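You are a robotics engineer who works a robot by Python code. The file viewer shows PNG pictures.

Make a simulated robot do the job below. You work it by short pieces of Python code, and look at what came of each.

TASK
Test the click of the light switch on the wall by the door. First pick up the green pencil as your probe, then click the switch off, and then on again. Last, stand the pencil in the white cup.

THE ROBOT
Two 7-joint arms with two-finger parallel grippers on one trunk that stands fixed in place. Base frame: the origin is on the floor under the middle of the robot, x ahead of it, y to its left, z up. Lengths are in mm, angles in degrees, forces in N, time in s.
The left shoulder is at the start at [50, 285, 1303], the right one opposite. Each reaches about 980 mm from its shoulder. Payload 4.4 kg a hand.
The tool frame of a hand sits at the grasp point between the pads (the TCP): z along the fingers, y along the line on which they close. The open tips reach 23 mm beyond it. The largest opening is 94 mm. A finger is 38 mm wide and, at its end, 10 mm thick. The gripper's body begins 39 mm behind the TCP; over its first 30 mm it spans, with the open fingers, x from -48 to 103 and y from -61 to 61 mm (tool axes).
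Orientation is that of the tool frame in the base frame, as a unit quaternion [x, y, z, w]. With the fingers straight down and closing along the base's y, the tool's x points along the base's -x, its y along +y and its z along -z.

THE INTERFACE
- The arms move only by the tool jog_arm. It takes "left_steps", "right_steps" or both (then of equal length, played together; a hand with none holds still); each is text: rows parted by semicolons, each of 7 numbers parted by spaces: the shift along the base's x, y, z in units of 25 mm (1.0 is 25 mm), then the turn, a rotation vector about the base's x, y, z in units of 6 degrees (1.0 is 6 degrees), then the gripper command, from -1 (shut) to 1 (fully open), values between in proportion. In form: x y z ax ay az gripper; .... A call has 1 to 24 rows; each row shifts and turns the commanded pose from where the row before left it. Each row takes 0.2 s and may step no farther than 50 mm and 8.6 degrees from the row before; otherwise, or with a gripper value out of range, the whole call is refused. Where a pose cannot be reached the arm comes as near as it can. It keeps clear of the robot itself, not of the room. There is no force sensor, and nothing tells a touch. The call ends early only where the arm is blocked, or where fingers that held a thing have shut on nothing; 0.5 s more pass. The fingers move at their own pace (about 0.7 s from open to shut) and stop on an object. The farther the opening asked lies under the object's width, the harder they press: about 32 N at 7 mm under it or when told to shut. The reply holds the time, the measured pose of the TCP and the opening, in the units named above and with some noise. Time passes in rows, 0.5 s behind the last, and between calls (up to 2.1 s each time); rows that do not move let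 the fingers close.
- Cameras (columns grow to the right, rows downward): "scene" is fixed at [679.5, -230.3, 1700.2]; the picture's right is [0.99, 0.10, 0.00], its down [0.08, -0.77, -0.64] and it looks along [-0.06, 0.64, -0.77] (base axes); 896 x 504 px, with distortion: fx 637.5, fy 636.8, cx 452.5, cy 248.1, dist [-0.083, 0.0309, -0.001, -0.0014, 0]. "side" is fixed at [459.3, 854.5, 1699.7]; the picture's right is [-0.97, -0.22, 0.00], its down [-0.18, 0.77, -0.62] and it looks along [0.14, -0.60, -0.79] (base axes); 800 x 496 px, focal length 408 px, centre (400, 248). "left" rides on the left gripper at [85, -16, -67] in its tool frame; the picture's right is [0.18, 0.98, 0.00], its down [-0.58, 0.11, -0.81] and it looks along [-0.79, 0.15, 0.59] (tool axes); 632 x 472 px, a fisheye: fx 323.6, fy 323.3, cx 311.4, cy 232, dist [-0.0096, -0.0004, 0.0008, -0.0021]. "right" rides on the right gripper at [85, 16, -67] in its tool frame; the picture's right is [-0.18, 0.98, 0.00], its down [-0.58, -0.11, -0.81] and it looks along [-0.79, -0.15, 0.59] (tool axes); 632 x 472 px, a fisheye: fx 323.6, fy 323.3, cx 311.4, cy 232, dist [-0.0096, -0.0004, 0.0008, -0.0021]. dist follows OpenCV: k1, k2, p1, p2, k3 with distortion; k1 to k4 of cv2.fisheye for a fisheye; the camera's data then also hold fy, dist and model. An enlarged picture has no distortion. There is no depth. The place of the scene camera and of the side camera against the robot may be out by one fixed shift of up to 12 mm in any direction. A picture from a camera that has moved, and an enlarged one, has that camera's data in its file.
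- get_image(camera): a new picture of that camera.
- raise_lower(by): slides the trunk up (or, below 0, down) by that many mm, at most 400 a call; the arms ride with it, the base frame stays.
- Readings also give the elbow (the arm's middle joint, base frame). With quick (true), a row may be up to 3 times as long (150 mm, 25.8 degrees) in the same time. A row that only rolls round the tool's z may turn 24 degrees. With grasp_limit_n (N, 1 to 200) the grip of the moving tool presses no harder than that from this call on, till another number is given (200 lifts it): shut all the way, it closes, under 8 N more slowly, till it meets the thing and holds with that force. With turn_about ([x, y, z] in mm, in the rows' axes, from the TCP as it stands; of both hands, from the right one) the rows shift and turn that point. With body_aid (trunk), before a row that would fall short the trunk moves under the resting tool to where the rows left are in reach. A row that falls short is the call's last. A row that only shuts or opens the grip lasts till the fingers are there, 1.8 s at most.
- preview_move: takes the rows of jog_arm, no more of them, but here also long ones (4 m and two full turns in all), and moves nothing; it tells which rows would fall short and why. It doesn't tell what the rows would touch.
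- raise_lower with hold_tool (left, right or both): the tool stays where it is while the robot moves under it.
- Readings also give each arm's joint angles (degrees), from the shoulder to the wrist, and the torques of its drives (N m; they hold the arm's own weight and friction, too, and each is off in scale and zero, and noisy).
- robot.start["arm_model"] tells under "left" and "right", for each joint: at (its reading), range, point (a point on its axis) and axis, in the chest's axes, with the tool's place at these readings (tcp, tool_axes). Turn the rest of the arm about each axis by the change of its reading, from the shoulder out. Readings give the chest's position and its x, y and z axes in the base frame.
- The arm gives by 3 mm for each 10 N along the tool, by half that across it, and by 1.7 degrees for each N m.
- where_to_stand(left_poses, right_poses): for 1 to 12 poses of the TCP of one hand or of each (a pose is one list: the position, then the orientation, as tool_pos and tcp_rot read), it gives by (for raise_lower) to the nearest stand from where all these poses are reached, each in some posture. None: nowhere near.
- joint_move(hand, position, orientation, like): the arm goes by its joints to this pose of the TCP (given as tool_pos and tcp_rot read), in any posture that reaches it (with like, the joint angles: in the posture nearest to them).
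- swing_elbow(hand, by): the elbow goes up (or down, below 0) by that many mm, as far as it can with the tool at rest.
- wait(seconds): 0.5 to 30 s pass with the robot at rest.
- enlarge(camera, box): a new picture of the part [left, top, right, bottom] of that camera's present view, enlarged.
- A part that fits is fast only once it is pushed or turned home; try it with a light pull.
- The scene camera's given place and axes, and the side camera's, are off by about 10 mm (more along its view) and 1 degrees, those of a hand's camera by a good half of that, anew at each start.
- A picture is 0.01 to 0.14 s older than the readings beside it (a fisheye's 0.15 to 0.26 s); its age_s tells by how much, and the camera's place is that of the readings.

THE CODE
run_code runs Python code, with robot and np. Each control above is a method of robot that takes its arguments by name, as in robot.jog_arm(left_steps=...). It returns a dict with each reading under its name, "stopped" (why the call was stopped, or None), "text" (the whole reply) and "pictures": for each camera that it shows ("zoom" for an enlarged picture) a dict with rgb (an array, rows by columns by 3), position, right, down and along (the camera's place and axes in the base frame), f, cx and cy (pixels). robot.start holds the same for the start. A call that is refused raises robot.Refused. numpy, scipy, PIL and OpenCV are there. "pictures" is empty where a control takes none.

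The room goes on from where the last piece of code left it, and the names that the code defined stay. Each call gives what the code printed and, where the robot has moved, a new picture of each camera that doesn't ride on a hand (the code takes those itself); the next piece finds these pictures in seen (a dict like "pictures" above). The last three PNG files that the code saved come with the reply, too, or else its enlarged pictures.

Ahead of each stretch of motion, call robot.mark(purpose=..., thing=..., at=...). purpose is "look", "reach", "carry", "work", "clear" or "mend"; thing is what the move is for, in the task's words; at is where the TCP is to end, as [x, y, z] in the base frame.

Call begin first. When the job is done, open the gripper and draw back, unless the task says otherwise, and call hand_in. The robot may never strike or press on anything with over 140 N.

Request:
begin()

```text
The code runs in /workdir/runs/start0.
clock: 0.0
left_tool_pos: [468.4, 491.1, 1300.6]
left_tcp_rot: [0.0, 1.0, 0.0, 0.0]
left_opening: 93.8
left_joint angles: [-13.9, 113.3, 22.6, 111.7, 113.7, -88.3, 28.8]
left_joint torques: [12.73, 20.36, 11.17, -4.17, -0.1, 0.03, 0.02]
left_elbow: [111.9, 666.8, 1466.5]
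right_tool_pos: [432.2, 19.5, 1247.7]
right_tcp_rot: [0.0, 1.0, 0.001, 0.0]
right_opening: 94.3
right_joint angles: [102.7, 15.9, -87.3, 110.6, -76.4, 91.4, -84.8]
right_joint torques: [24.76, -0.11, 12.79, -3.45, -0.24, -0.29, 0.25]
right_elbow: [449.2, -381.8, 1395.1]
trunk travel left (down, up): [-383.0, 181.0]
chest position: [-0.8, 0.7, 1303.7]
chest axes: [[1.0, 0.0, 0.0], [0.0, 1.0, 0.0], [0.0, 0.0, 1.0]]
at 0 s; pictures: scene, side
```

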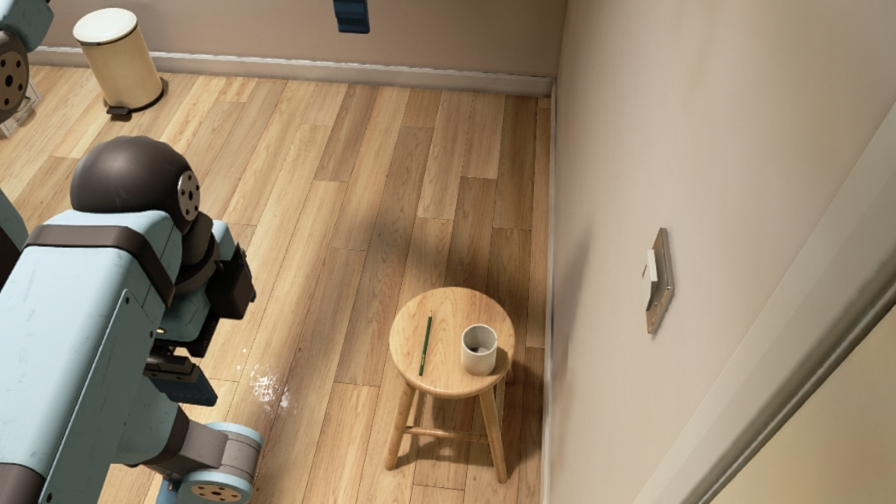

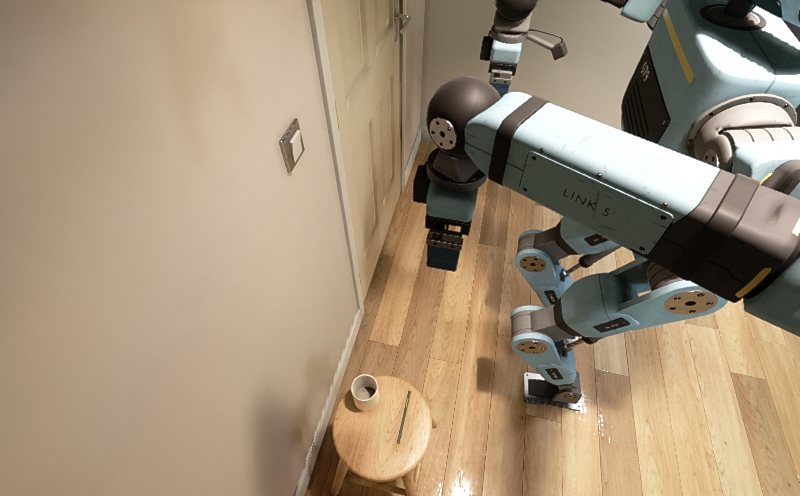

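```python
import json
print({k:(v if k!='pictures' else list(v.keys())) for k,v in robot.start.items() if k not in ('text',)})
for c,p in robot.start['pictures'].items():
    print(c,{k:v for k,v in p.items() if k!='rgb'})
from PIL import Image
z1=robot.enlarge(camera='scene',box=[600,215,720,345])
z2=robot.enlarge(camera='side',box=[250,105,335,185])
z3=robot.enlarge(camera='scene',box=[380,275,530,405])
for z in (z1,z2,z3):
    p=z['pictures']['zoom']; print(p['rgb'].shape,{k:v for k,v in p.items() if k!='rgb'})
```

```text
{'stopped': None, 'clock': 0.0, 'left_tool_pos': [468.4, 491.1, 1300.6], 'left_tcp_rot': [0.0, 1.0, 0.0, 0.0], 'left_opening': 93.8, 'left_joint angles': [-13.9, 113.3, 22.6, 111.7, 113.7, -88.3, 28.8], 'left_joint torques': [12.73, 20.36, 11.17, -4.17, -0.1, 0.03, 0.02], 'left_elbow': [111.9, 666.8, 1466.5], 'right_tool_pos': [432.2, 19.5, 1247.7], 'right_tcp_rot': [0.0, 1.0, 0.001, 0.0], 'right_opening': 94.3, 'right_joint angles': [102.7, 15.9, -87.3, 110.6, -76.4, 91.4, -84.8], 'right_joint torques': [24.76, -0.11, 12.79, -3.45, -0.24, -0.29, 0.25], 'right_elbow': [449.2, -381.8, 1395.1], 'trunk travel left (down, up)': [-383.0, 181.0], 'chest position': [-0.8, 0.7, 1303.7], 'chest axes': [[1.0, 0.0, 0.0], [0.0, 1.0, 0.0], [0.0, 0.0, 1.0]], 'pictures': ['scene', 'right', 'left', 'side'], 'arm_model': {'left': {'at': [-13.91, 113.34, 22.6, 111.71, 113.68, -88.26, 28.82], 'range': [[-66.0, 170.0], [-23.0, 147.0], [-147.0, 147.0], [2.0, 144.0], [-164.0, 164.0], [-115.0, 115.0], [-172.0, 172.0]], 'point': [[50.0, 209.4, 0.0], [50.0, 285.0, 0.0], [62.0, 400.7, 48.5], [109.6, 667.6, 163.9], [230.8, 621.9, 168.1], [469.1, 491.1, 159.8], [469.1, 491.1, 104.8]], 'axis': [[0.0, -1.0, 0.0], [0.9707, 0.0, -0.2405], [-0.0953, -0.9181, -0.3846], [0.1692, 0.3658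, -0.9152], [-0.8762, 0.481, 0.0303], [-0.4813, -0.8766, -0.0004], [-0.0003, -0.0003, 1.0]], 'slides': [False, False, False, False, False, False, False], 'tcp': [469.2, 491.1, -2.2], 'tool_axes': [[-1.0, -0.0008, -0.0003], [-0.0008, 1.0, 0.0003], [0.0003, 0.0003, -1.0]]}, 'right': {'at': [102.72, 15.87, -87.27, 110.62, -76.37, 91.44, -84.76], 'range': [[-66.0, 170.0], [-23.0, 147.0], [-147.0, 147.0], [2.0, 144.0], [-164.0, 164.0], [-115.0, 115.0], [-172.0, 172.0]], 'point': [[50.0, -209.4, 0.0], [50.0, -285.0, 0.0], [168.2, -319.5, 26.7], [449.2, -380.7, 91.1], [456.9, -251.6, 99.0], [432.2, 19.2, 105.9], [432.2, 19.2, 50.9]], 'axis': [[0.0, -1.0, 0.0], [0.2201, 0.0, -0.9755], [0.9383, -0.2735, 0.2117], [-0.2326, -0.0458, 0.9715], [-0.0909, 0.9955, 0.0252], [-0.9959, -0.0909, -0.0001], [0.0001, 0.0, -1.0]], 'slides': [False, False, False, False, False, False, False], 'tcp': [432.2, 19.2, -56.1], 'tool_axes': [[-1.0, 0.0003, -0.0001], [0.0003, 1.0, 0.0], [0.0001, 0.0, -1.0]]}}}
scene {'position': array([ 679.5, -230.3, 1700.2]), 'right': array([0.9949, 0.1004, 0.    ]), 'down': array([ 0.0773, -0.7657, -0.6385]), 'along': array([-0.0641,  0.6353, -0.7696]), 'f': 637.5, 'cx': 452.5, 'cy': 248.1, 'fy': 636.8, 'dist': array([-0.083 ,  0.0309, -0.001 , -0.0014,  0.    ]), 'model': 'radial', 'age_s': 0.082}
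right {'position': array([ 347.1,   35.2, 1313.4]), 'right': array([ 0.1855,  0.9826, -0.0018]), 'down': array([ 0.5809, -0.1082,  0.8067]), 'along': array([ 0.7925, -0.1507, -0.5909]), 'f': 323.6, 'cx': 311.4, 'cy': 232.0, 'fy': 323.3, 'dist': array([-0.0096, -0.0004,  0.0008, -0.0021]), 'model': 'fisheye', 'age_s': 0.163}
left {'position': array([ 384.5,  474.6, 1367.9]), 'right': array([-0.1841,  0.983 ,  0.0014]), 'down': array([0.5819, 0.1078, 0.8061]), 'along': array([ 0.7921,  0.1492, -0.5918]), 'f': 323.6, 'cx': 311.4, 'cy': 232.0, 'fy': 323.3, 'dist': array([-0.0096, -0.0004,  0.0008, -0.0021]), 'model': 'fisheye', 'age_s': 0.183}
side {'position': array([ 459.3,  854.5, 1699.7]), 'right': array([-0.9744, -0.2247,  0.    ]), 'down': array([-0.1767,  0.7663, -0.6177]), 'along': array([ 0.1388, -0.602 , -0.7864]), 'f': 408.0, 'cx': 400.0, 'cy': 248.0, 'age_s': 0.032}
(506, 896, 3) {'position': array([ 679.5, -230.3, 1700.2]), 'right': array([0.9949, 0.1004, 0.    ]), 'down': array([ 0.0773, -0.7657, -0.6385]), 'along': array([-0.0641,  0.6353, -0.7696]), 'f': 2434.6, 'cx': -355.6, 'cy': 127.8, 'age_s': 0.082}
(496, 800, 3) {'position': array([ 459.3,  854.5, 1699.7]), 'right': array([-0.9744, -0.2247,  0.    ]), 'down': array([-0.1767,  0.7663, -0.6177]), 'along': array([ 0.1388, -0.602 , -0.7864]), 'f': 2529.5, 'cx': 1066.5, 'cy': 886.6, 'age_s': 0.032}
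(506, 896, 3) {'position': array([ 679.5, -230.3, 1700.2]), 'right': array([0.9949, 0.1004, 0.    ]), 'down': array([ 0.0773, -0.7657, -0.6385]), 'along': array([-0.0641,  0.6353, -0.7696]), 'f': 2455.4, 'cx': 437.8, 'cy': -104.0, 'age_s': 0.082}
at 0 s; pictures: 002_zoom.png, 003_zoom.png, 004_zoom.png
```

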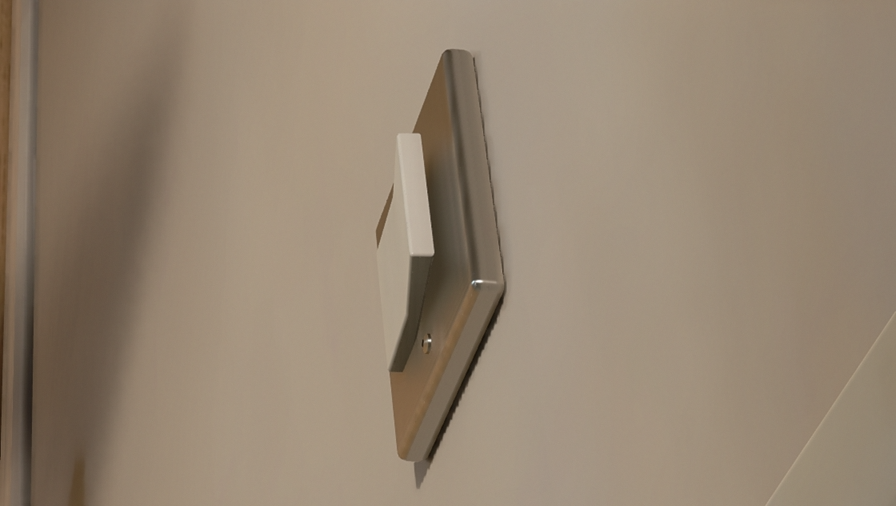

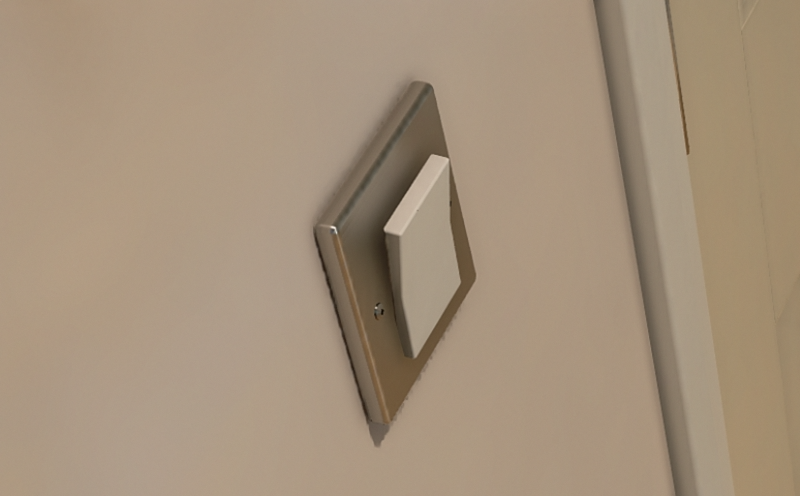

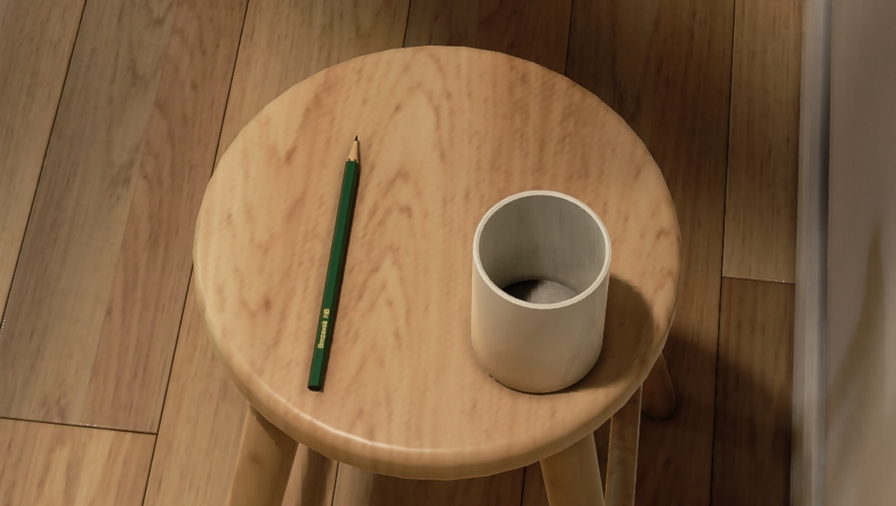

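```python
z4=robot.enlarge(camera='side',box=[325,368,445,485])
hl=robot.get_image(camera='left'); hr=robot.get_image(camera='right')
Image.fromarray(z4['pictures']['zoom']['rgb']).save('a.png')
Image.fromarray(hl['pictures']['left']['rgb']).save('b.png')
Image.fromarray(hr['pictures']['right']['rgb']).save('c.png')
print({k:v for k,v in z4['pictures']['zoom'].items() if k!='rgb'})
```

```text
{'position': array([ 459.3,  854.5, 1699.7]), 'right': array([-0.9744, -0.2247,  0.    ]), 'down': array([-0.1767,  0.7663, -0.6177]), 'along': array([ 0.1388, -0.602 , -0.7864]), 'f': 1729.6, 'cx': 463.6, 'cy': -508.7, 'age_s': 0.032}
at 0 s; pictures: a.png, b.png, c.png
```

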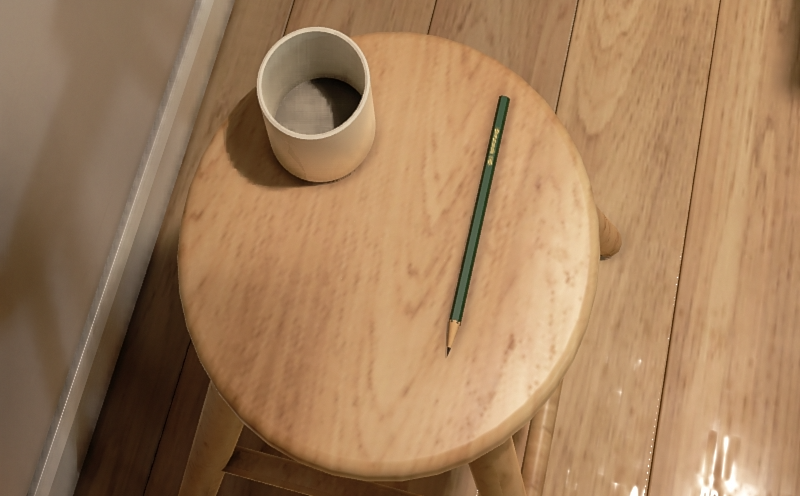

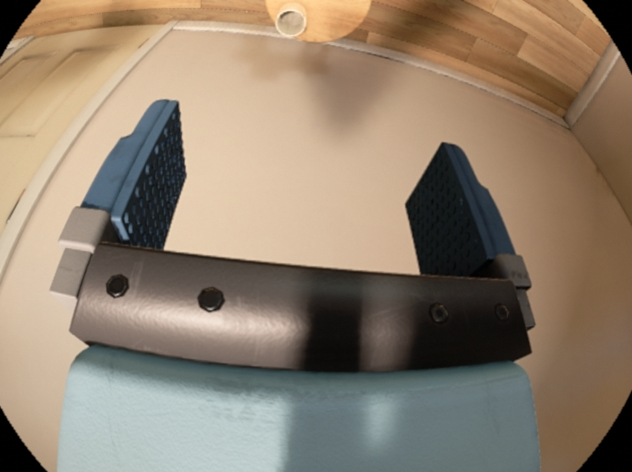

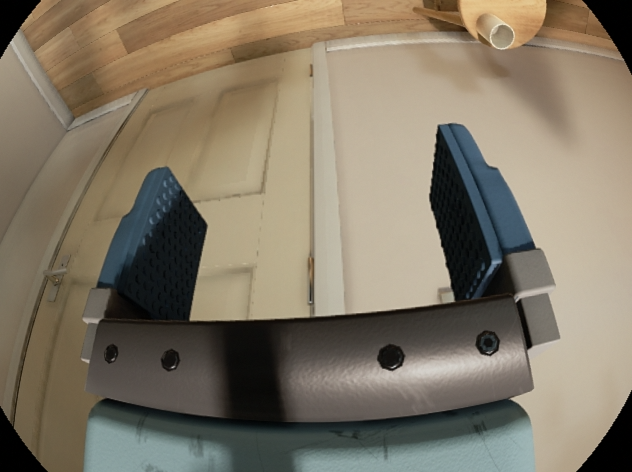

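```python
import cv2
from scipy.spatial.transform import Rotation as Rot
def ray(p,u,v):
    fx=p['f']; fy=p.get('fy',fx)
    K=np.array([[fx,0,p['cx']],[0,fy,p['cy']],[0,0,1.]])
    pt=np.array([[[u,v]]],float)
    if p.get('model')=='fisheye': n=cv2.fisheye.undistortPoints(pt,K,np.array(p['dist'],float))[0,0]
    elif p.get('model')=='radial': n=cv2.undistortPoints(pt,K,np.array(p['dist'],float))[0,0]
    else: n=np.array([(u-p['cx'])/fx,(v-p['cy'])/fy])
    d=n[0]*np.array(p['right'])+n[1]*np.array(p['down'])+np.array(p['along'])
    return np.array(p['position'],float),d/np.linalg.norm(d)
def proj(p,X):
    X=np.atleast_2d(np.array(X,float))
    R=np.array([p['right'],p['down'],p['along']],float)
    c=(X-np.array(p['position']))@R.T
    fx=p['f']; fy=p.get('fy',fx)
    K=np.array([[fx,0,p['cx']],[0,fy,p['cy']],[0,0,1.]])
    if p.get('model')=='fisheye':
        r=np.hypot(c[:,0],c[:,1]); th=np.arctan2(r,c[:,2]); k=p['dist']
        td=th*(1+k[0]*th**2+k[1]*th**4+k[2]*th**6+k[3]*th**8)
        s=td/np.maximum(r,1e-9)
        return np.c_[fx*c[:,0]*s+p['cx'],fy*c[:,1]*s+p['cy']]
    d=np.array(p['dist'],float) if p.get('model')=='radial' else np.zeros(5)
    return cv2.projectPoints(c.reshape(-1,1,3),np.zeros(3),np.zeros(3),K,d)[0].reshape(-1,2)
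def tri(*rays):
    A=np.zeros((3,3));b=np.zeros(3)
    for o,d in rays:
        M=np.eye(3)-np.outer(d,d);A+=M;b+=M@o
    X=np.linalg.solve(A,b)
    return X,[float(np.linalg.norm(np.cross(X-o,d))) for o,d in rays]
def hit(r,ax,val):
    o,d=r; return o+d*(val-o[ax])/d[ax]
Z1,Z2,Z3,Z4=[z['pictures']['zoom'] for z in (z1,z2,z3,z4)]
np.set_printoptions(precision=1,suppress=True)
pts={'ptip':((Z3,357,136),(Z4,448,357)),'pend':((Z3,314,388),(Z4,504,97)),'pcone':((Z3,352.5,161),(Z4,455,321)),
'cuprim':((Z3,542,249),(Z4,313.5,82.5)),
'plate top +y front':((Z1,446,50),(Z2,334,230)),'plate top -y front':((Z1,478,284),(Z2,431,84)),'plate bot -y':((Z1,400,458),(Z2,476,277)),
'plate bot +y':((Z1,376,236),(Z2,389,423)),
'rocker top +y front':((Z1,397,135),(Z2,400,235)),'rocker top -y front':((Z1,411,255),(Z2,449,158)),
'rocker top +y back':((Z1,420,134),(Z2,385,231)),'rocker top -y back':((Z1,433,255),(Z2,432,154)),
'rocker bot -y':((Z1,389,371),(Z2,461,281)),'rocker bot +y':((Z1,377,250),(Z2,413,358))}
for k,v in pts.items():
    X,e=tri(*[ray(*a) for a in v]); print(k,X,np.round(e,1))
```

```text
ptip [535.9 608.3 445.2] [9.1 9.1]
pend [534.3 433.1 448.8] [7.6 7.6]
pcone [536.1 586.8 449.9] [8.9 8.9]
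cuprim [657.1 482.3 537.7] [8. 8.]
plate top +y front [ 852.9  244.4 1182.7] [6.7 6.7]
plate top -y front [ 852.   162.  1183.4] [6.8 6.8]
plate bot -y [ 851.8  161.6 1099.6] [6.6 6.6]
plate bot +y [ 852.9  243.2 1098. ] [6.3 6.3]
rocker top +y front [ 841.1  224.6 1167.7] [6.5 6.5]
rocker top -y front [ 840.5  181.7 1168.4] [6.6 6.6]
rocker top +y back [ 846.8  224.5 1168.6] [7. 7.]
rocker top -y back [ 846.3  181.8 1169.1] [6.4 6.4]
rocker bot -y [ 847.1  181.4 1113.9] [6.6 6.6]
rocker bot +y [ 847.8  225.2 1113.8] [6.5 6.5]
at 0 s; pictures: none, as the robot has not moved
```

```python
S=robot.start['pictures']
z5=robot.enlarge(camera='side',box=[405,205,485,285])
z6=robot.enlarge(camera='scene',box=[310,0,400,60])
z7=robot.enlarge(camera='scene',box=[135,335,235,420])
Z5,Z6,Z7=[z['pictures']['zoom'] for z in (z5,z6,z7)]
def toolpts(pos,q,P): return np.array(pos)+Rot.from_quat(q).apply(np.array(P,float))
FP=[[sx*19,sy*y,23] for sx in(-1,1) for sy in(-1,1) for y in (47,57)]
def draw(p,X,name,col=(255,0,0)):
    im=p['rgb'].copy()
    for u,v in proj(p,X): cv2.circle(im,(int(round(u)),int(round(v))),2,col,-1)
    Image.fromarray(im).save(name)
st=robot.start
L=toolpts(st['left_tool_pos'],st['left_tcp_rot'],FP);Rr=toolpts(st['right_tool_pos'],st['right_tcp_rot'],FP)
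draw(Z5,L,'a.png');draw(Z6,L,'b.png');draw(Z7,Rr,'c.png')
def quat(x,z):
    x=np.array(x,float);z=np.array(z,float);x/=np.linalg.norm(x);z=z-x*(x@z);z/=np.linalg.norm(z)
    return Rot.from_matrix(np.c_[x,np.cross(z,x),z]).as_quat()
qg=quat([0,1,0],[0,0,-1]); qs=quat([-1,0,0],[0,0,-1]); qc=quat([0,0,1],[1,0,0])
pg=[535,555,468]+list(qg); ps=[720,203,1178]+list(qs); pc=[637,482,578]+list(qc)
for name,P in (('g',[pg]),('s',[ps]),('c',[pc]),('all',[pg,ps,pc])):
    print(name,robot.where_to_stand(left_poses=[[float(a) for a in p] for p in P])['text'])
```

```text
g by: -300.0
s by: 0.0
c by: -300.0
all by: -300.0
at 0 s; pictures: scene, side, a.png, b.png, c.png
```

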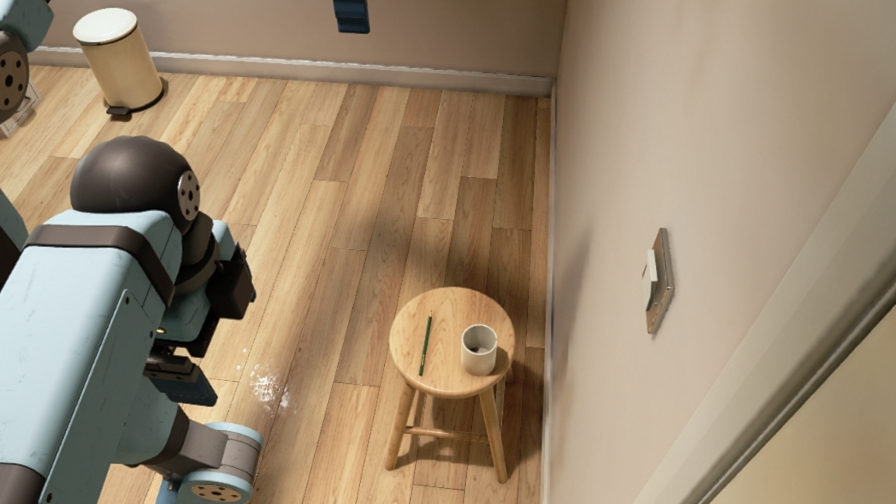

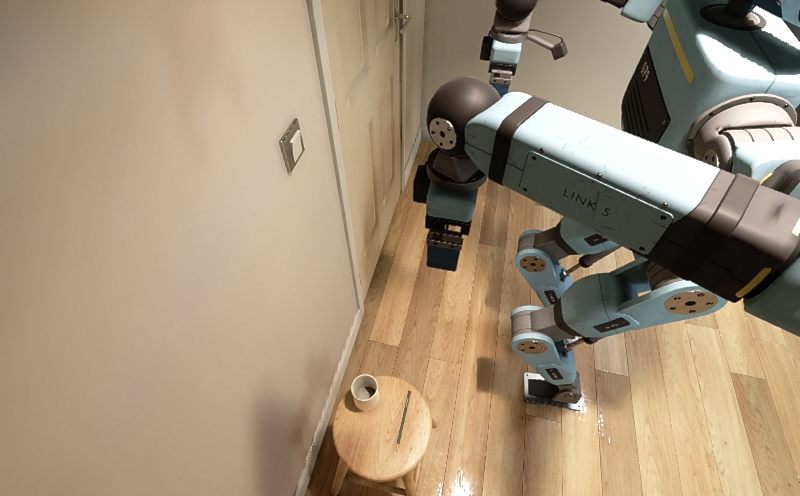

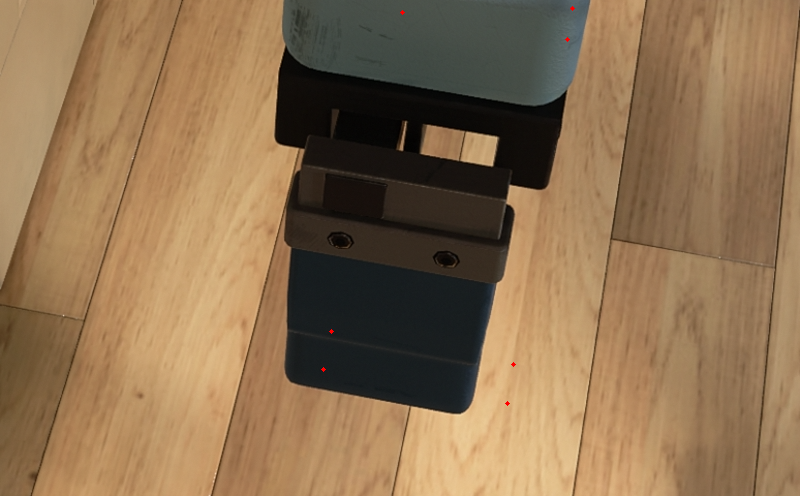

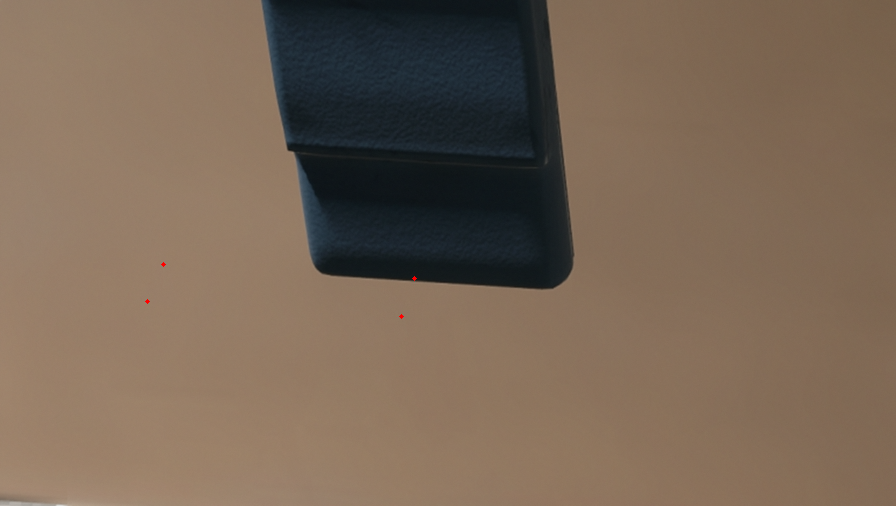

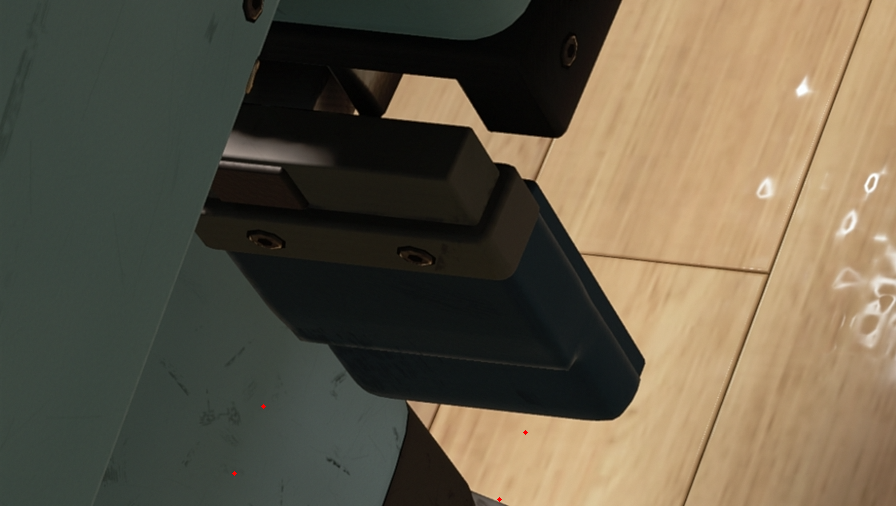

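```python
def zoom(c,b):
    return robot.enlarge(camera=c,box=[int(a) for a in b])['pictures']['zoom']
Z8=zoom('left',[250,0,380,70]); Z9=zoom('right',[455,0,555,70]); Z10=zoom('right',[415,265,485,320])
for p in (Z8,Z9,Z10): print(p['rgb'].shape,{k:(np.round(v,3).tolist() if isinstance(v,np.ndarray) else v) for k,v in p.items() if k!='rgb'})
```

```text
(632, 632, 3) {'position': [384.5, 474.6, 1367.9], 'right': [-0.184, 0.983, 0.001], 'down': [0.582, 0.108, 0.806], 'along': [0.792, 0.149, -0.592], 'f': 1259.7, 'cx': 297.5, 'cy': 1227.2, 'age_s': 0.183}
(632, 632, 3) {'position': [347.1, 35.2, 1313.4], 'right': [0.186, 0.983, -0.002], 'down': [0.581, -0.108, 0.807], 'along': [0.792, -0.151, -0.591], 'f': 847.5, 'cx': -447.4, 'cy': 1082.9, 'age_s': 0.163}
(632, 632, 3) {'position': [347.1, 35.2, 1313.4], 'right': [0.186, 0.983, -0.002], 'down': [0.581, -0.108, 0.807], 'along': [0.792, -0.151, -0.591], 'f': 2245.4, 'cx': -748.6, 'cy': -153.6, 'age_s': 0.163}
at 0 s; pictures: 016_zoom.png, 017_zoom.png, 018_zoom.png
```

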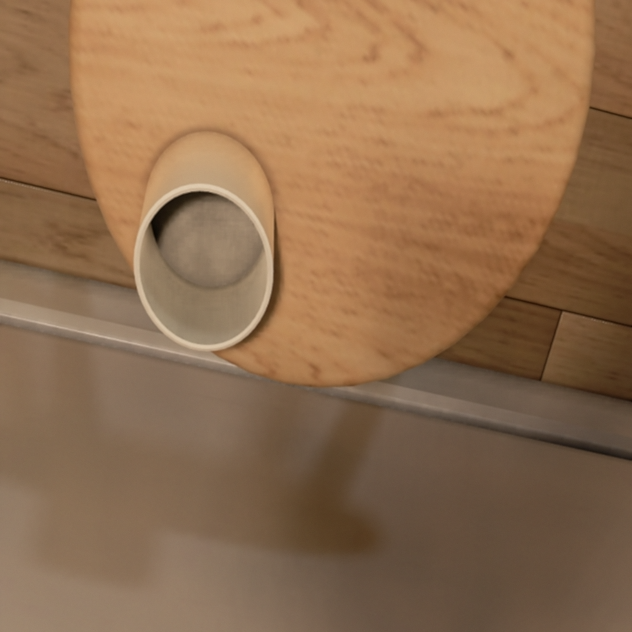

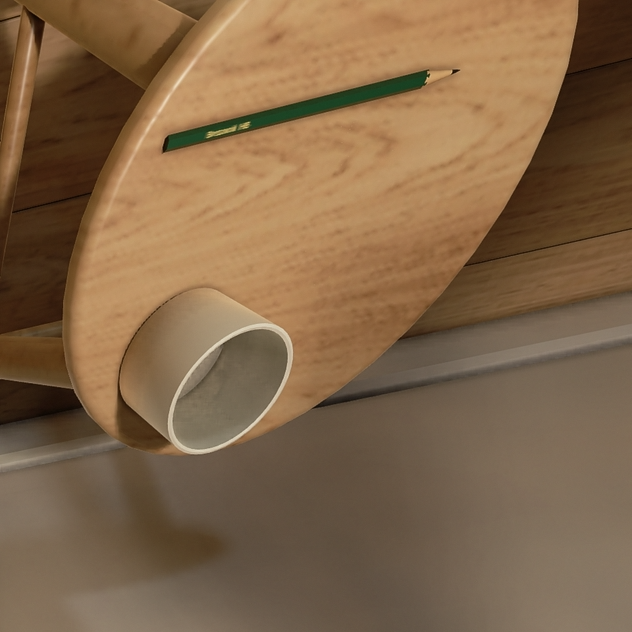

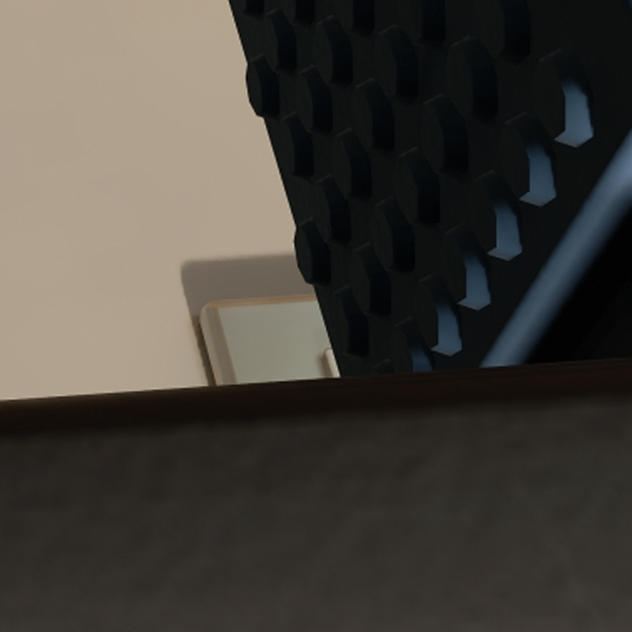

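```python
from scipy.optimize import least_squares
HL=hl['pictures']['left'];HR=hr['pictures']['right']
print(hit(ray(Z8,562,311),2,0),hit(ray(Z3,722,277),2,0))
CAMS=['scene','side','left','right']
def corr(p,c6):
    R=np.array([p['right'],p['down'],p['along']],float).T
    U,_,Vt=np.linalg.svd(R);R=U@Vt
    R2=R@Rot.from_rotvec(np.radians(c6[3:])).as_matrix()
    q=dict(p);q['position']=np.array(p['position'])+R@c6[:3];q['right'],q['down'],q['along']=R2.T
    return q
OBS=[] # cam,pic,name or xyz,u,v,sigma_mm
camof={id(Z1):'scene',id(Z3):'scene',id(Z2):'side',id(Z4):'side'}
for k,v in pts.items():
    for p,u,w in v: OBS.append((camof[id(p)],p,k,u,w,1.0))
OBS+=[('left',Z8,'cuprim',204,267,2.5),('right',Z9,'cuprim',230,388,2.5),('right',Z9,'ptip',460,70,2.5),('right',Z9,'pend',166,144,2.5),('right',Z9,'pcone',427,78,2.5),
('right',Z10,'plate bot -y',213,304,2.0),('right',Z10,'rocker bot -y',330,349,2.0)]
tl=lambda P:toolpts(st['left_tool_pos'],st['left_tcp_rot'],P); tr=lambda P:toolpts(st['right_tool_pos'],st['right_tcp_rot'],P)
OBS+=[('side',Z5,tl([-19,56,22]),284,381,1.5),('side',Z5,tl([19,56,22]),472,415,1.5),
('scene',Z6,tl([19,-56,22]),312,273,1.5),('scene',Z6,tl([-19,-56,22]),563,290,1.5),
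('scene',Z7,tr([19,-56,22]),362,395,1.5),('scene',Z7,tr([-19,-56,22]),624,422,1.5),
('left',HL,tl([19,-47,23]),178,101,2),('left',HL,tl([-19,-47,23]),186,177,2),('left',HL,tl([19,47,23]),443,143,2),('left',HL,tl([-19,47,23]),405,204,2),
('right',HR,tr([19,-47,23]),167,168,2),('right',HR,tr([-19,-47,23]),207,226,2),('right',HR,tr([19,47,23]),438,125,2),('right',HR,tr([-19,47,23]),430,203,2)]
def cons(P):
    r=[(P['ptip'][2]-P['pend'][2])/1.5]
    for a,b in(('plate top +y front','plate bot +y'),('plate top -y front','plate bot -y')): r+=list((P[a]-P[b])[:2]/1.0)
    return r
def BA(OBS,cons=cons,verbose=True):
    names=sorted({o[2] for o in OBS if isinstance(o[2],str)})
    X0=[tri(*[ray(o[1],o[3],o[4]) for o in OBS if isinstance(o[2],str) and o[2]==n])[0] for n in names]
    def un(x): return {c:x[6*i:6*i+6] for i,c in enumerate(CAMS)},{n:x[24+3*i:27+3*i] for i,n in enumerate(names)}
    def res(x):
        C,P=un(x);r=[]
        for c,p,n,u,v,s in OBS:
            q=corr(p,C[c]);o,d=ray(q,u,v);X=P[n] if isinstance(n,str) else n
            r+=list(np.cross(X-o,d)/s)
        for c in CAMS:
            s=(12,1) if c in('scene','side') else (4,.5)
            r+=list(C[c][:3]/s[0])+list(C[c][3:]/s[1])
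        return np.array(r+cons(P))
    sol=least_squares(res,np.r_[np.zeros(24),np.ravel(X0)])
    C,P=un(sol.x);sd=np.sqrt(np.diag(np.linalg.inv(sol.jac.T@sol.jac)));Cs,Ps=un(sd)
    if verbose:
        for c in CAMS: print(c,np.round(C[c],2).tolist(),Cs[c])
        for n in names: print(n,P[n],Ps[n])
        e=np.linalg.norm(sol.fun[:3*len(OBS)].reshape(-1,3),axis=1);print('res',e)
    return C,P
C,P=BA(OBS)
```

```text
[768.  796.5   0. ] [802.9 803.3   0. ]
scene [-10.62, 11.59, -2.03, 0.59, -0.74, -0.54] [3.5 3.9 3.  0.3 0.3 0.2]
side [6.91, -2.9, 0.13, 0.08, 0.07, -0.26] [3.1 4.  5.1 0.4 0.3 0.4]
left [1.46, 5.2, 4.26, -0.15, 0.25, 0.13] [1.4 1.3 2.1 0.3 0.4 0.4]
right [2.9, -2.56, 5.13, -0.27, 0.01, 0.18] [1.3 1.2 2.  0.3 0.2 0.3]
cuprim [638.6 478.2 548.4] [4.  4.1 8.8]
pcone [517.2 581.2 462.2] [ 4.3  5.3 10.7]
pend [517.  428.3 459.1] [ 4.1  4.3 10.6]
plate bot +y [ 838.8  241.2 1099.7] [2.4 2.4 3. ]
plate bot -y [ 838.6  158.9 1100.9] [2.6 2.3 3.1]
plate top +y front [ 839.1  241.7 1183.7] [2.2 2.5 2.6]
plate top -y front [ 839.   159.1 1184.1] [2.5 2.4 2.9]
ptip [517.  602.4 458.6] [ 4.3  5.5 10.7]
rocker bot +y [ 833.9  222.7 1115.4] [2.4 2.4 2.9]
rocker bot -y [ 833.7  178.7 1115.3] [2.6 2.3 2.9]
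rocker top +y back [ 833.3  222.  1169.6] [2.3 2.5 2.7]
rocker top +y front [ 827.6  222.  1168.7] [2.3 2.5 2.7]
rocker top -y back [ 833.3  178.9 1169.9] [2.4 2.5 2.8]
rocker top -y front [ 827.4  178.8 1169.2] [2.4 2.5 2.8]
res [0.3 0.3 0.4 0.3 0.1 0.1 0.1 0.1 0.3 0.4 0.5 0.2 0.  0.4 0.6 0.4 0.2 0.2
 0.1 0.1 0.3 0.3 0.1 0.1 0.1 0.1 0.2 0.2 0.2 0.5 0.3 0.1 0.1 0.1 0.1 0.4
 0.2 0.  0.2 0.  0.2 0.3 0.7 0.4 0.5 0.6 0.8 0.3 0.6]
at 0 s; pictures: none, as the robot has not moved
```

```python
print(hit(ray(corr(Z8,C['left']),562,311),2,0),hit(ray(corr(Z3,C['scene']),722,277),2,0))
def ortho(p,c,z,x0,x1,y0,y1,s):
    xs=np.arange(x0,x1,s);ys=np.arange(y1,y0,-s);G=np.stack(np.meshgrid(xs,ys),-1).reshape(-1,2)
    uv=proj(corr(p,C[c]),np.c_[G,np.full(len(G),z)]).reshape(len(ys),len(xs),2).astype(np.float32)
    return cv2.remap(p['rgb'],uv[...,0],uv[...,1],cv2.INTER_CUBIC)
Z11=zoom('scene',[240,300,560,504]);Z12=zoom('side',[330,330,620,496])
a=ortho(Z11,'scene',0,0,850,100,900,1.2);b=ortho(Z12,'side',0,0,850,100,900,1.2)
Image.fromarray(np.hstack([a,b])).save('a.png');Image.fromarray(Z11['rgb']).save('b.png');Image.fromarray(Z12['rgb']).save('c.png')
```

```text
[777.1 807.6   0. ] [768.9 813.    0. ]
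at 0 s; pictures: a.png, b.png, c.png
```

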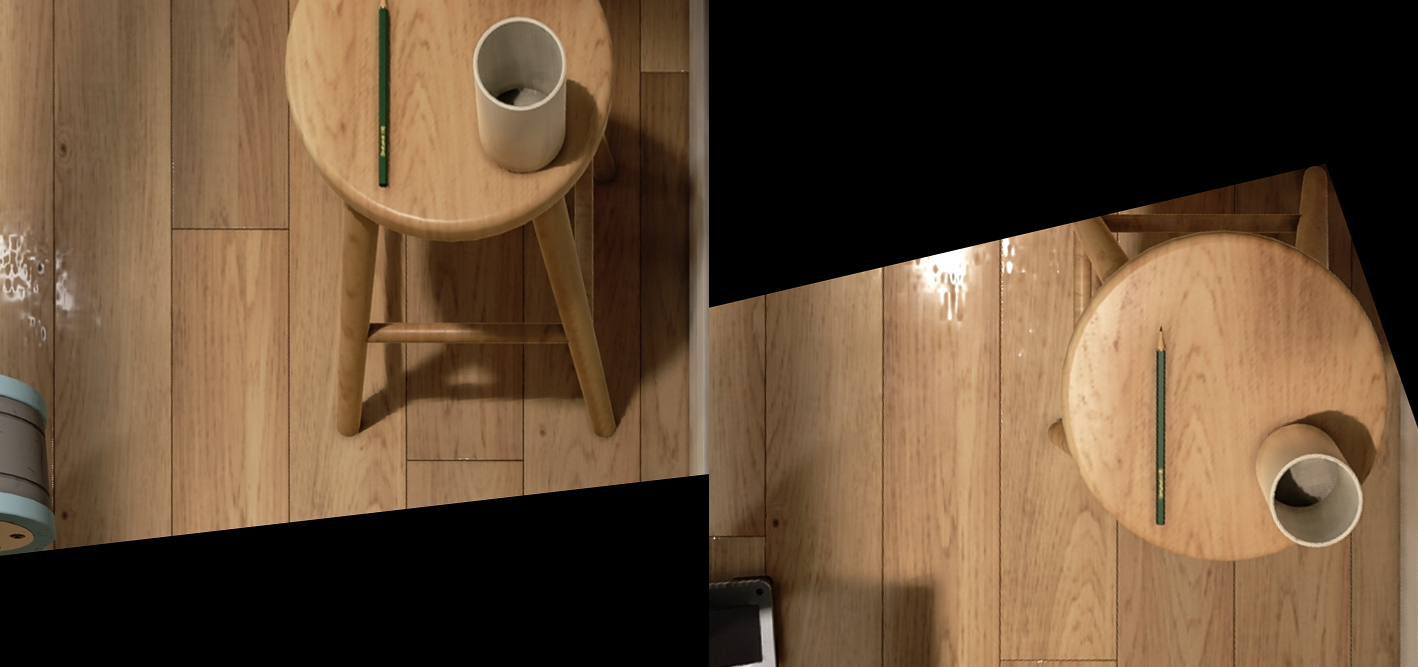

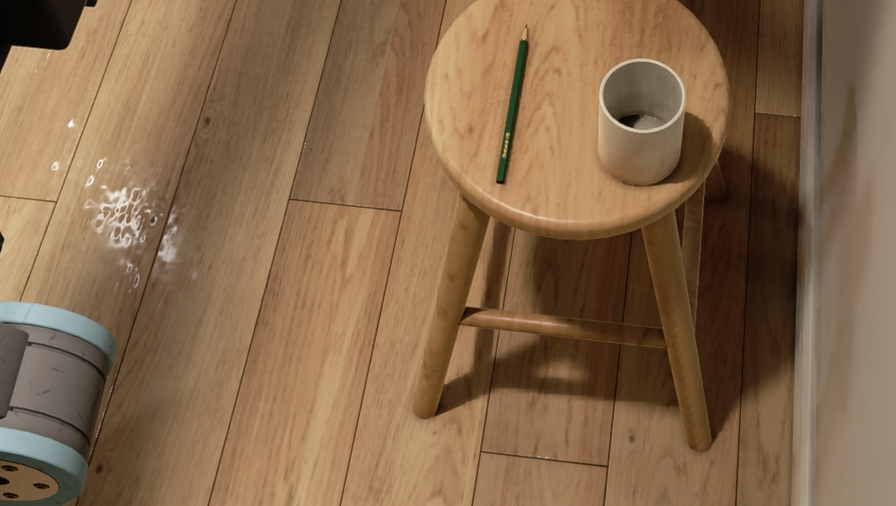

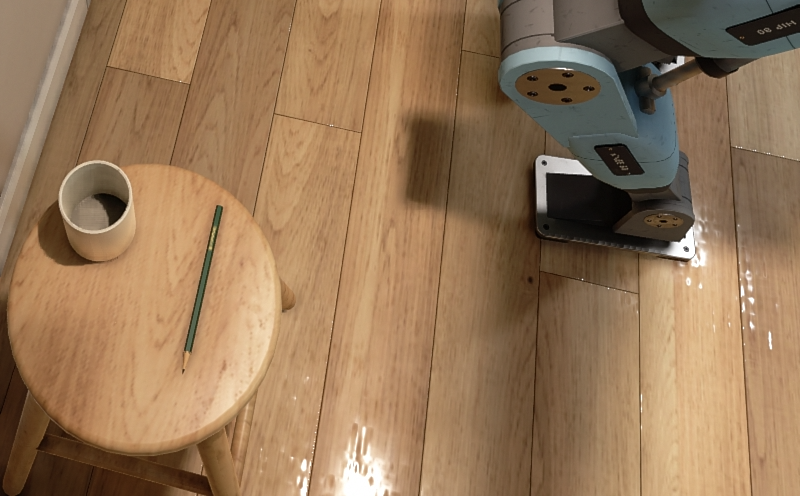

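```python
def o2p(p,c,u,v): return proj(corr(p,C[c]),[u*1.2,900-v*1.2,0])[0]
OBS+=[('scene',Z11,'f_knot',*o2p(Z11,'scene',65,515),2.5),('side',Z12,'f_knot',530,280,2.5),('left',Z8,'f_joint',562,311,3),('scene',Z3,'f_joint',722,277,2)]
def cons2(P): return cons(P)+[P[n][2]/1.5 for n in P if n.startswith('f_')]
C,P=BA(OBS,cons2)
print('len',np.linalg.norm(P['ptip']-P['pend']))
qs=quat([-1,0,0],[0,-1,-0.3]); qc=quat([0,0,1],[1,-1,0])
pg=[517,552,478]+list(qg); ps=[712,220,1165]+list(qs); pc=[624,492,580]+list(qc)
for name,PP in (('g',[pg]),('s',[ps]),('c',[pc]),('all',[pg,ps,pc])):
    print(name,robot.where_to_stand(left_poses=[[float(a) for a in p] for p in PP])['text'])
print({k:v for k,v in hl.items() if k!='pictures'})
```

```text
scene [-11.11, 10.17, -3.12, 0.48, -0.67, -0.59] [3.3 3.  2.5 0.2 0.3 0.2]
side [7.5, -4.79, -1.9, -0.12, -0.02, -0.24] [2.9 2.7 3.4 0.2 0.3 0.3]
left [1.04, 5.43, 4.45, -0.04, 0.47, 0.09] [1.3 1.2 2.1 0.3 0.3 0.4]
right [2.99, -2.65, 5.18, -0.29, 0.01, 0.08] [1.3 1.2 2.  0.3 0.2 0.3]
cuprim [640. 480. 543.] [3.6 2.9 3.3]
f_joint [771.9 810.3   0.1] [6.7 6.  1.5]
f_knot [ 80.3 279.1   0. ] [6.8 6.3 1.5]
pcone [518.1 583.7 455.6] [4.1 3.6 3.5]
pend [517.9 430.  452.6] [4.  3.4 3.3]
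plate bot +y [ 839.8  242.  1099. ] [1.8 2.  2.7]
plate bot -y [ 839.7  159.6 1100.2] [2.  2.  2.7]
plate top +y front [ 840.   242.4 1183.5] [1.7 2.1 2.5]
plate top -y front [ 840.   159.8 1183.7] [2.  2.1 2.7]
ptip [517.8 605.  452. ] [4.2 3.6 3.3]
rocker bot +y [ 835.   223.5 1114.7] [1.9 2.1 2.6]
rocker bot -y [ 834.8  179.4 1114.6] [2.  2.  2.6]
rocker top +y back [ 834.2  222.8 1169.3] [1.8 2.2 2.6]
rocker top +y front [ 828.5  222.7 1168.4] [1.8 2.2 2.5]
rocker top -y back [ 834.2  179.7 1169.5] [1.9 2.2 2.7]
rocker top -y front [ 828.3  179.5 1168.8] [1.9 2.2 2.6]
res [0.4 0.4 0.4 0.4 0.2 0.1 0.2 0.2 0.3 0.4 0.5 0.3 0.  0.3 0.6 0.4 0.2 0.2
 0.1 0.1 0.3 0.3 0.1 0.1 0.2 0.1 0.2 0.2 0.5 0.5 0.3 0.2 0.2 0.  0.1 0.4
 0.3 0.1 0.2 0.2 0.2 0.3 0.6 0.4 0.6 0.6 0.7 0.3 0.5 0.1 0.1 0.4 0.3]
len 174.97150353692916
g by: -300.0
s by: 0.0
c by: -300.0
all by: -300.0
{'stopped': None, 'text': 'taken', 'taken': ''}
at 0 s; pictures: scene, side
```

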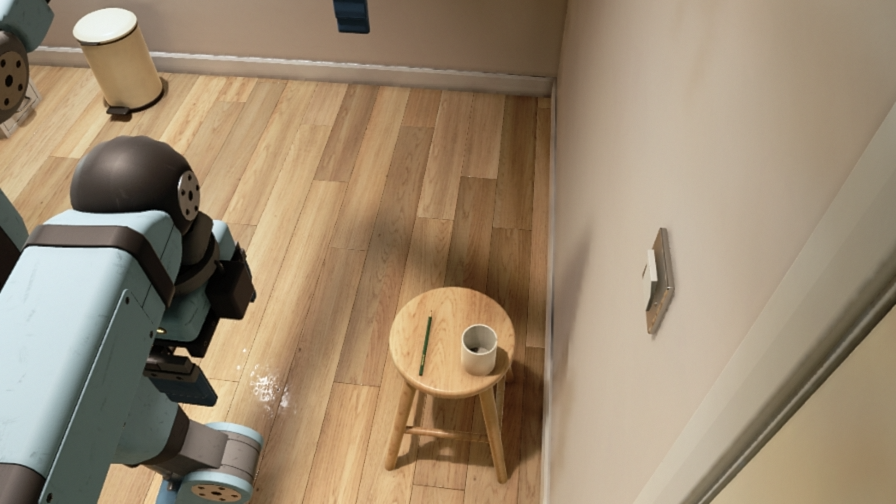

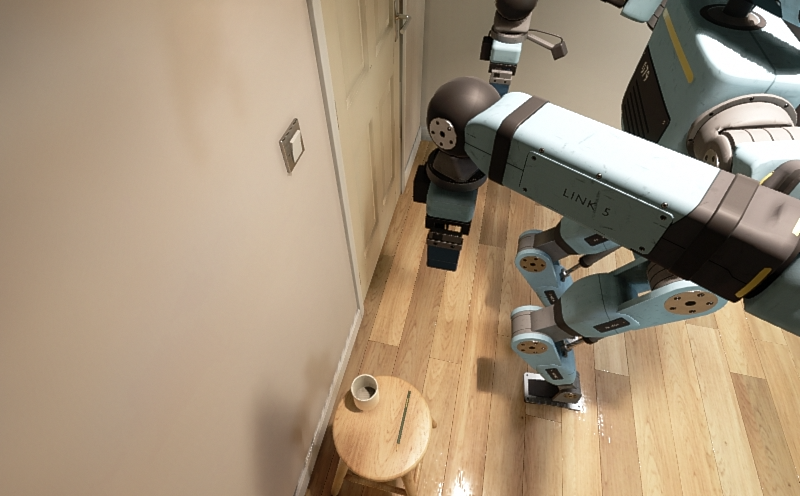

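```python
robot.mark(purpose='reach',thing='green pencil',at=[518,552,475])
r=robot.raise_lower(by=-300); print(r['text'])
def rows_from(p0,q0,Ps,Qs,Gs):
    out=[];p=np.array(p0,float);R=Rot.from_quat(q0)
    for pp,qq,g in zip(Ps,Qs,Gs):
        R2=Rot.from_quat(qq);rv=np.degrees((R2*R.inv()).as_rotvec())
        out.append(' '.join('%.4f'%a for a in [*((np.array(pp)-p)/25),*(rv/6),g]));p=np.array(pp);R=R2
    return '; '.join(out)
def prof(n):
    if n<=2: return np.arange(1,n+1)/n
    k=min(3,n//2);w=np.array([min(1,(i+1)/(k+1),(n-i)/(k+1)) for i in range(n)]);return np.cumsum(w)/w.sum()
def line(p0,q0,p1,q1,g0,g1,n):
    s=prof(n);p0=np.array(p0,float);p1=np.array(p1,float);R0=Rot.from_quat(q0);rv=(Rot.from_quat(q1)*R0.inv()).as_rotvec()
    return [p0+(p1-p0)*t for t in s],[(Rot.from_rotvec(rv*t)*R0).as_quat() for t in s],[g0+(g1-g0)*t for t in s]
gv=lambda mm:2*mm/94-1
rows=rows_from(r['left_tool_pos'],r['left_tcp_rot'],*line(r['left_tool_pos'],r['left_tcp_rot'],[518,552,525],qg,1,gv(36),13))
print(robot.preview_move(left_steps=rows)['text'])
full=rows_from(r['left_tool_pos'],r['left_tcp_rot'],[[518,552,475],[518,552,620],[690,220,1160],[715,220,1160],[715,220,1120],[660,240,1120],[626,494,720],[626,494,578]],[qg,qg,qs,qs,qs,qs,qc,qc],[0]*8)
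print(robot.preview_move(left_steps=full)['text'])
```

```text
clock: 4.2
left_tool_pos: [470.3, 490.6, 1002.1]
left_tcp_rot: [0.0, 1.0, 0.0, 0.0]
left_opening: 93.8
left_joint angles: [-13.9, 113.3, 22.7, 111.7, 113.7, -88.4, 28.8]
left_joint torques: [13.02, 20.63, 11.48, -3.73, -0.14, 0.08, -0.03]
left_elbow: [109.4, 665.9, 1169.8]
right_tool_pos: [431.9, 20.1, 948.8]
right_tcp_rot: [0.0, 1.0, 0.001, 0.0]
right_opening: 94.3
right_joint angles: [102.8, 15.9, -87.2, 110.6, -76.3, 91.5, -84.8]
right_joint torques: [25.44, -0.56, 11.89, -2.15, -0.29, -0.45, 0.24]
right_elbow: [447.9, -381.0, 1098.1]
trunk travel left (down, up): [-83.0, 481.0]
chest position: [1.2, -0.4, 1002.9]
chest axes: [[1.0, 0.0, -0.0002], [0.0, 1.0, -0.0001], [0.0002, 0.0001, 1.0]]
left hand would fall short: row 11, 12, 13 (row 11: joint 1 at its end (1 is at the shoulder); short by 23.0 mm and 4.0 degrees; another posture of the arm reaches the last pose; with body_aid the robot looks for a place from which the rows are in reach)
left hand would fall short: row 1, 2, 3, 4, 5, 6, 7, 8 (row 1: joint 1 at its end (1 is at the shoulder); short by 110.0 mm and 18.0 degrees; another posture of the arm reaches the last pose; with body_aid the robot looks for a place from which the rows are in reach)
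at 4 s; pictures: scene, side
```

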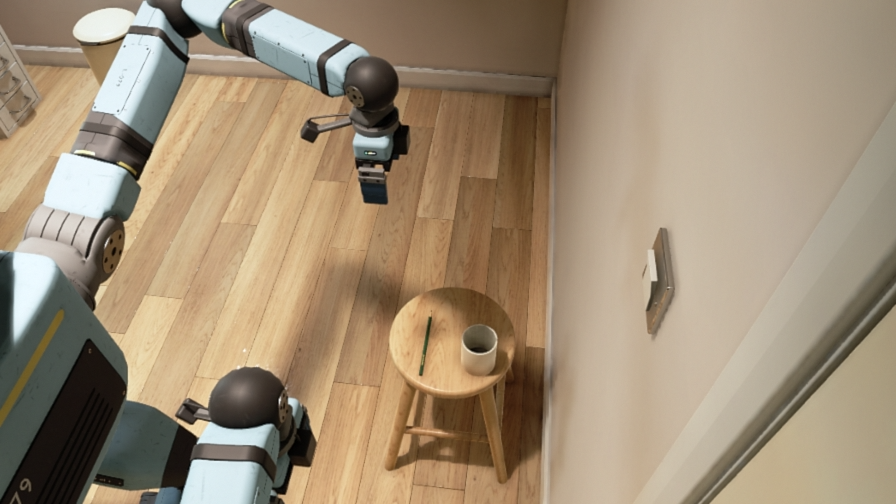

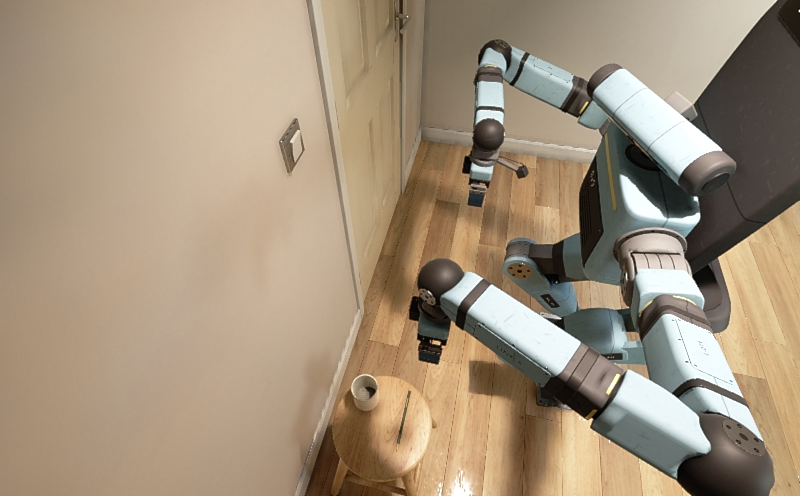

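```python
AM=robot.start['arm_model']['left'];CH=np.array([0.5,0,1003.5]);RNG=np.array(AM['range'])
def fk(j):
    R=np.eye(3);t=np.zeros(3);el=None
    for i in range(7):
        a=np.array(AM['axis'][i]);a/=np.linalg.norm(a);p=np.array(AM['point'][i])
        if i==3: el=R@p+t
        Ri=Rot.from_rotvec(a*np.radians(j[i]-AM['at'][i])).as_matrix()
        t=t+R@(p-Ri@p);R=R@Ri
    return R@np.array(AM['tcp'])+t+CH,Rot.from_matrix(R@np.array(AM['tool_axes']).T),el+CH
def ik(p,q,j0,w=0.02):
    Rq=Rot.from_quat(q);j0=np.array(j0,float)
    def f(j):
        a,R,_=fk(j);return np.r_[a-p,np.degrees((R*Rq.inv()).as_rotvec())*5,w*(j-j0)]
    s=least_squares(f,np.clip(j0,RNG[:,0]+1,RNG[:,1]-1),bounds=(RNG[:,0],RNG[:,1]));return s.x,np.linalg.norm(s.fun[:6]),fk(s.x)[2]
j0=np.array(r['left_joint angles'])
print(fk(j0)[0])
for seed in (j0,[0,60,30,70,110,-60,-60],[10,45,50,70,110,-60,-60],[20,30,70,70,130,-60,-60],[45,50,0,70,70,-60,-60]):
    j,e,el=ik([518,552,600],qg,seed);print('hover',j,round(e,1),el)
    path=np.array([fk(j0+(j-j0)*t)[0] for t in np.linspace(0,1,6)]);print(path.round().tolist())
    for nm,p,q in(('g',[518,552,475],qg),('s',[715,220,1160],qs),('c',[626,494,578],qc)):
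        j,e,el=ik(p,q,j);print('   ',nm,j,round(e,1),el)
```

```text
[ 469.5  491.1 1001.9]
hover [-66.  128.7  12.3  93.7 111.6 -32.9 -70.2] 0.0 [ 301.3  610.2 1093.8]
[[469.0, 491.0, 1002.0], [505.0, 498.0, 929.0], [529.0, 509.0, 850.0], [539.0, 522.0, 767.0], [535.0, 537.0, 682.0], [518.0, 552.0, 600.0]]
    g [-66.  135.    0.   97.4 118.7 -16.  -72.6] 103.9 [ 330.1  581.8 1106.1]
    s [-66.  138.8  81.2  70.8 164.  -65.8  24.8] 29.2 [ 352.2  547.  1134.4]
    c [-66.   97.4  34.1 104.8 164.  -14.7  89.4] 231.8 [ 116.9  700.  1015. ]
hover [ 14.2  56.9 -20.4  93.7  57.9 -88.9 -75.9] 0.0 [126.2 633.1 780.1]
[[469.0, 491.0, 1002.0], [473.0, 570.0, 945.0], [473.0, 621.0, 866.0], [479.0, 635.0, 774.0], [493.0, 611.0, 681.0], [518.0, 552.0, 600.0]]
    g [ 13.2  49.2 -25.4  80.6  51.4 -77.8 -81. ] 0.0 [132.1 597.3 734.1]
    s [ 74.8  18.9 -15.9  68.4 102.6 -95.7  49.3] 0.0 [440.7 415.8 917.4]
    c [ 11.8  22.   16.6  67.  108.9 -68.1  85.2] 0.0 [148.2 447.5 628.2]
hover [ 12.   52.9 -14.4  93.7  53.9 -92.6 -78.4] 0.0 [122.8 616.8 755.6]
[[469.0, 491.0, 1002.0], [473.0, 572.0, 947.0], [473.0, 623.0, 868.0], [479.0, 638.0, 775.0], [493.0, 614.0, 682.0], [518.0, 552.0, 600.0]]
    g [ 11.2  45.9 -19.5  80.6  47.6 -80.6 -83.5] 0.0 [126.4 581.9 715.6]
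    s [ 73.9  15.   -9.5  68.4  96.8 -99.8  50. ] 0.0 [446.6 390.5 909.6]
    c [ 14.2  16.   25.9  67.   98.5 -74.7  86.9] 0.0 [166.5 409.1 618.9]
hover [ 11.2  50.8 -11.6  93.7  51.8 -94.4 -79.7] 0.0 [121.8 607.8 743.6]
[[469.0, 491.0, 1002.0], [473.0, 572.0, 947.0], [473.0, 625.0, 868.0], [479.0, 640.0, 776.0], [493.0, 615.0, 682.0], [518.0, 552.0, 600.0]]
    g [ 10.4  44.2 -16.7  80.6  45.7 -82.  -84.8] 0.0 [124.2 573.6 706.7]
    s [  73.6   12.9   -6.1   68.4   93.6 -102.1   50.2] 0.0 [449.3 376.4 906.7]
    c [ 15.8  13.2  30.5  67.   93.5 -78.   87.2] 0.0 [177.7 390.5 616.9]
hover [ 18.1  61.3 -28.5  93.7  62.3 -84.5 -73.3] 0.0 [132.3 648.9 809.4]
[[469.0, 491.0, 1002.0], [472.0, 570.0, 944.0], [473.0, 619.0, 865.0], [478.0, 633.0, 773.0], [493.0, 609.0, 681.0], [518.0, 552.0, 600.0]]
    g [ 16.5  52.9 -33.2  80.6  55.8 -74.2 -78.3] 0.0 [140.9 613.4 757. ]
    s [ 76.4  23.1 -23.2  68.4 109.2 -91.2  48. ] 0.0 [433.4 442.3 929.7]
    c [ 10.2  29.5   5.4  67.  122.2 -60.9  81.4] 0.0 [134.3 493.3 648. ]
at 4 s; pictures: none, as the robot has not moved
```

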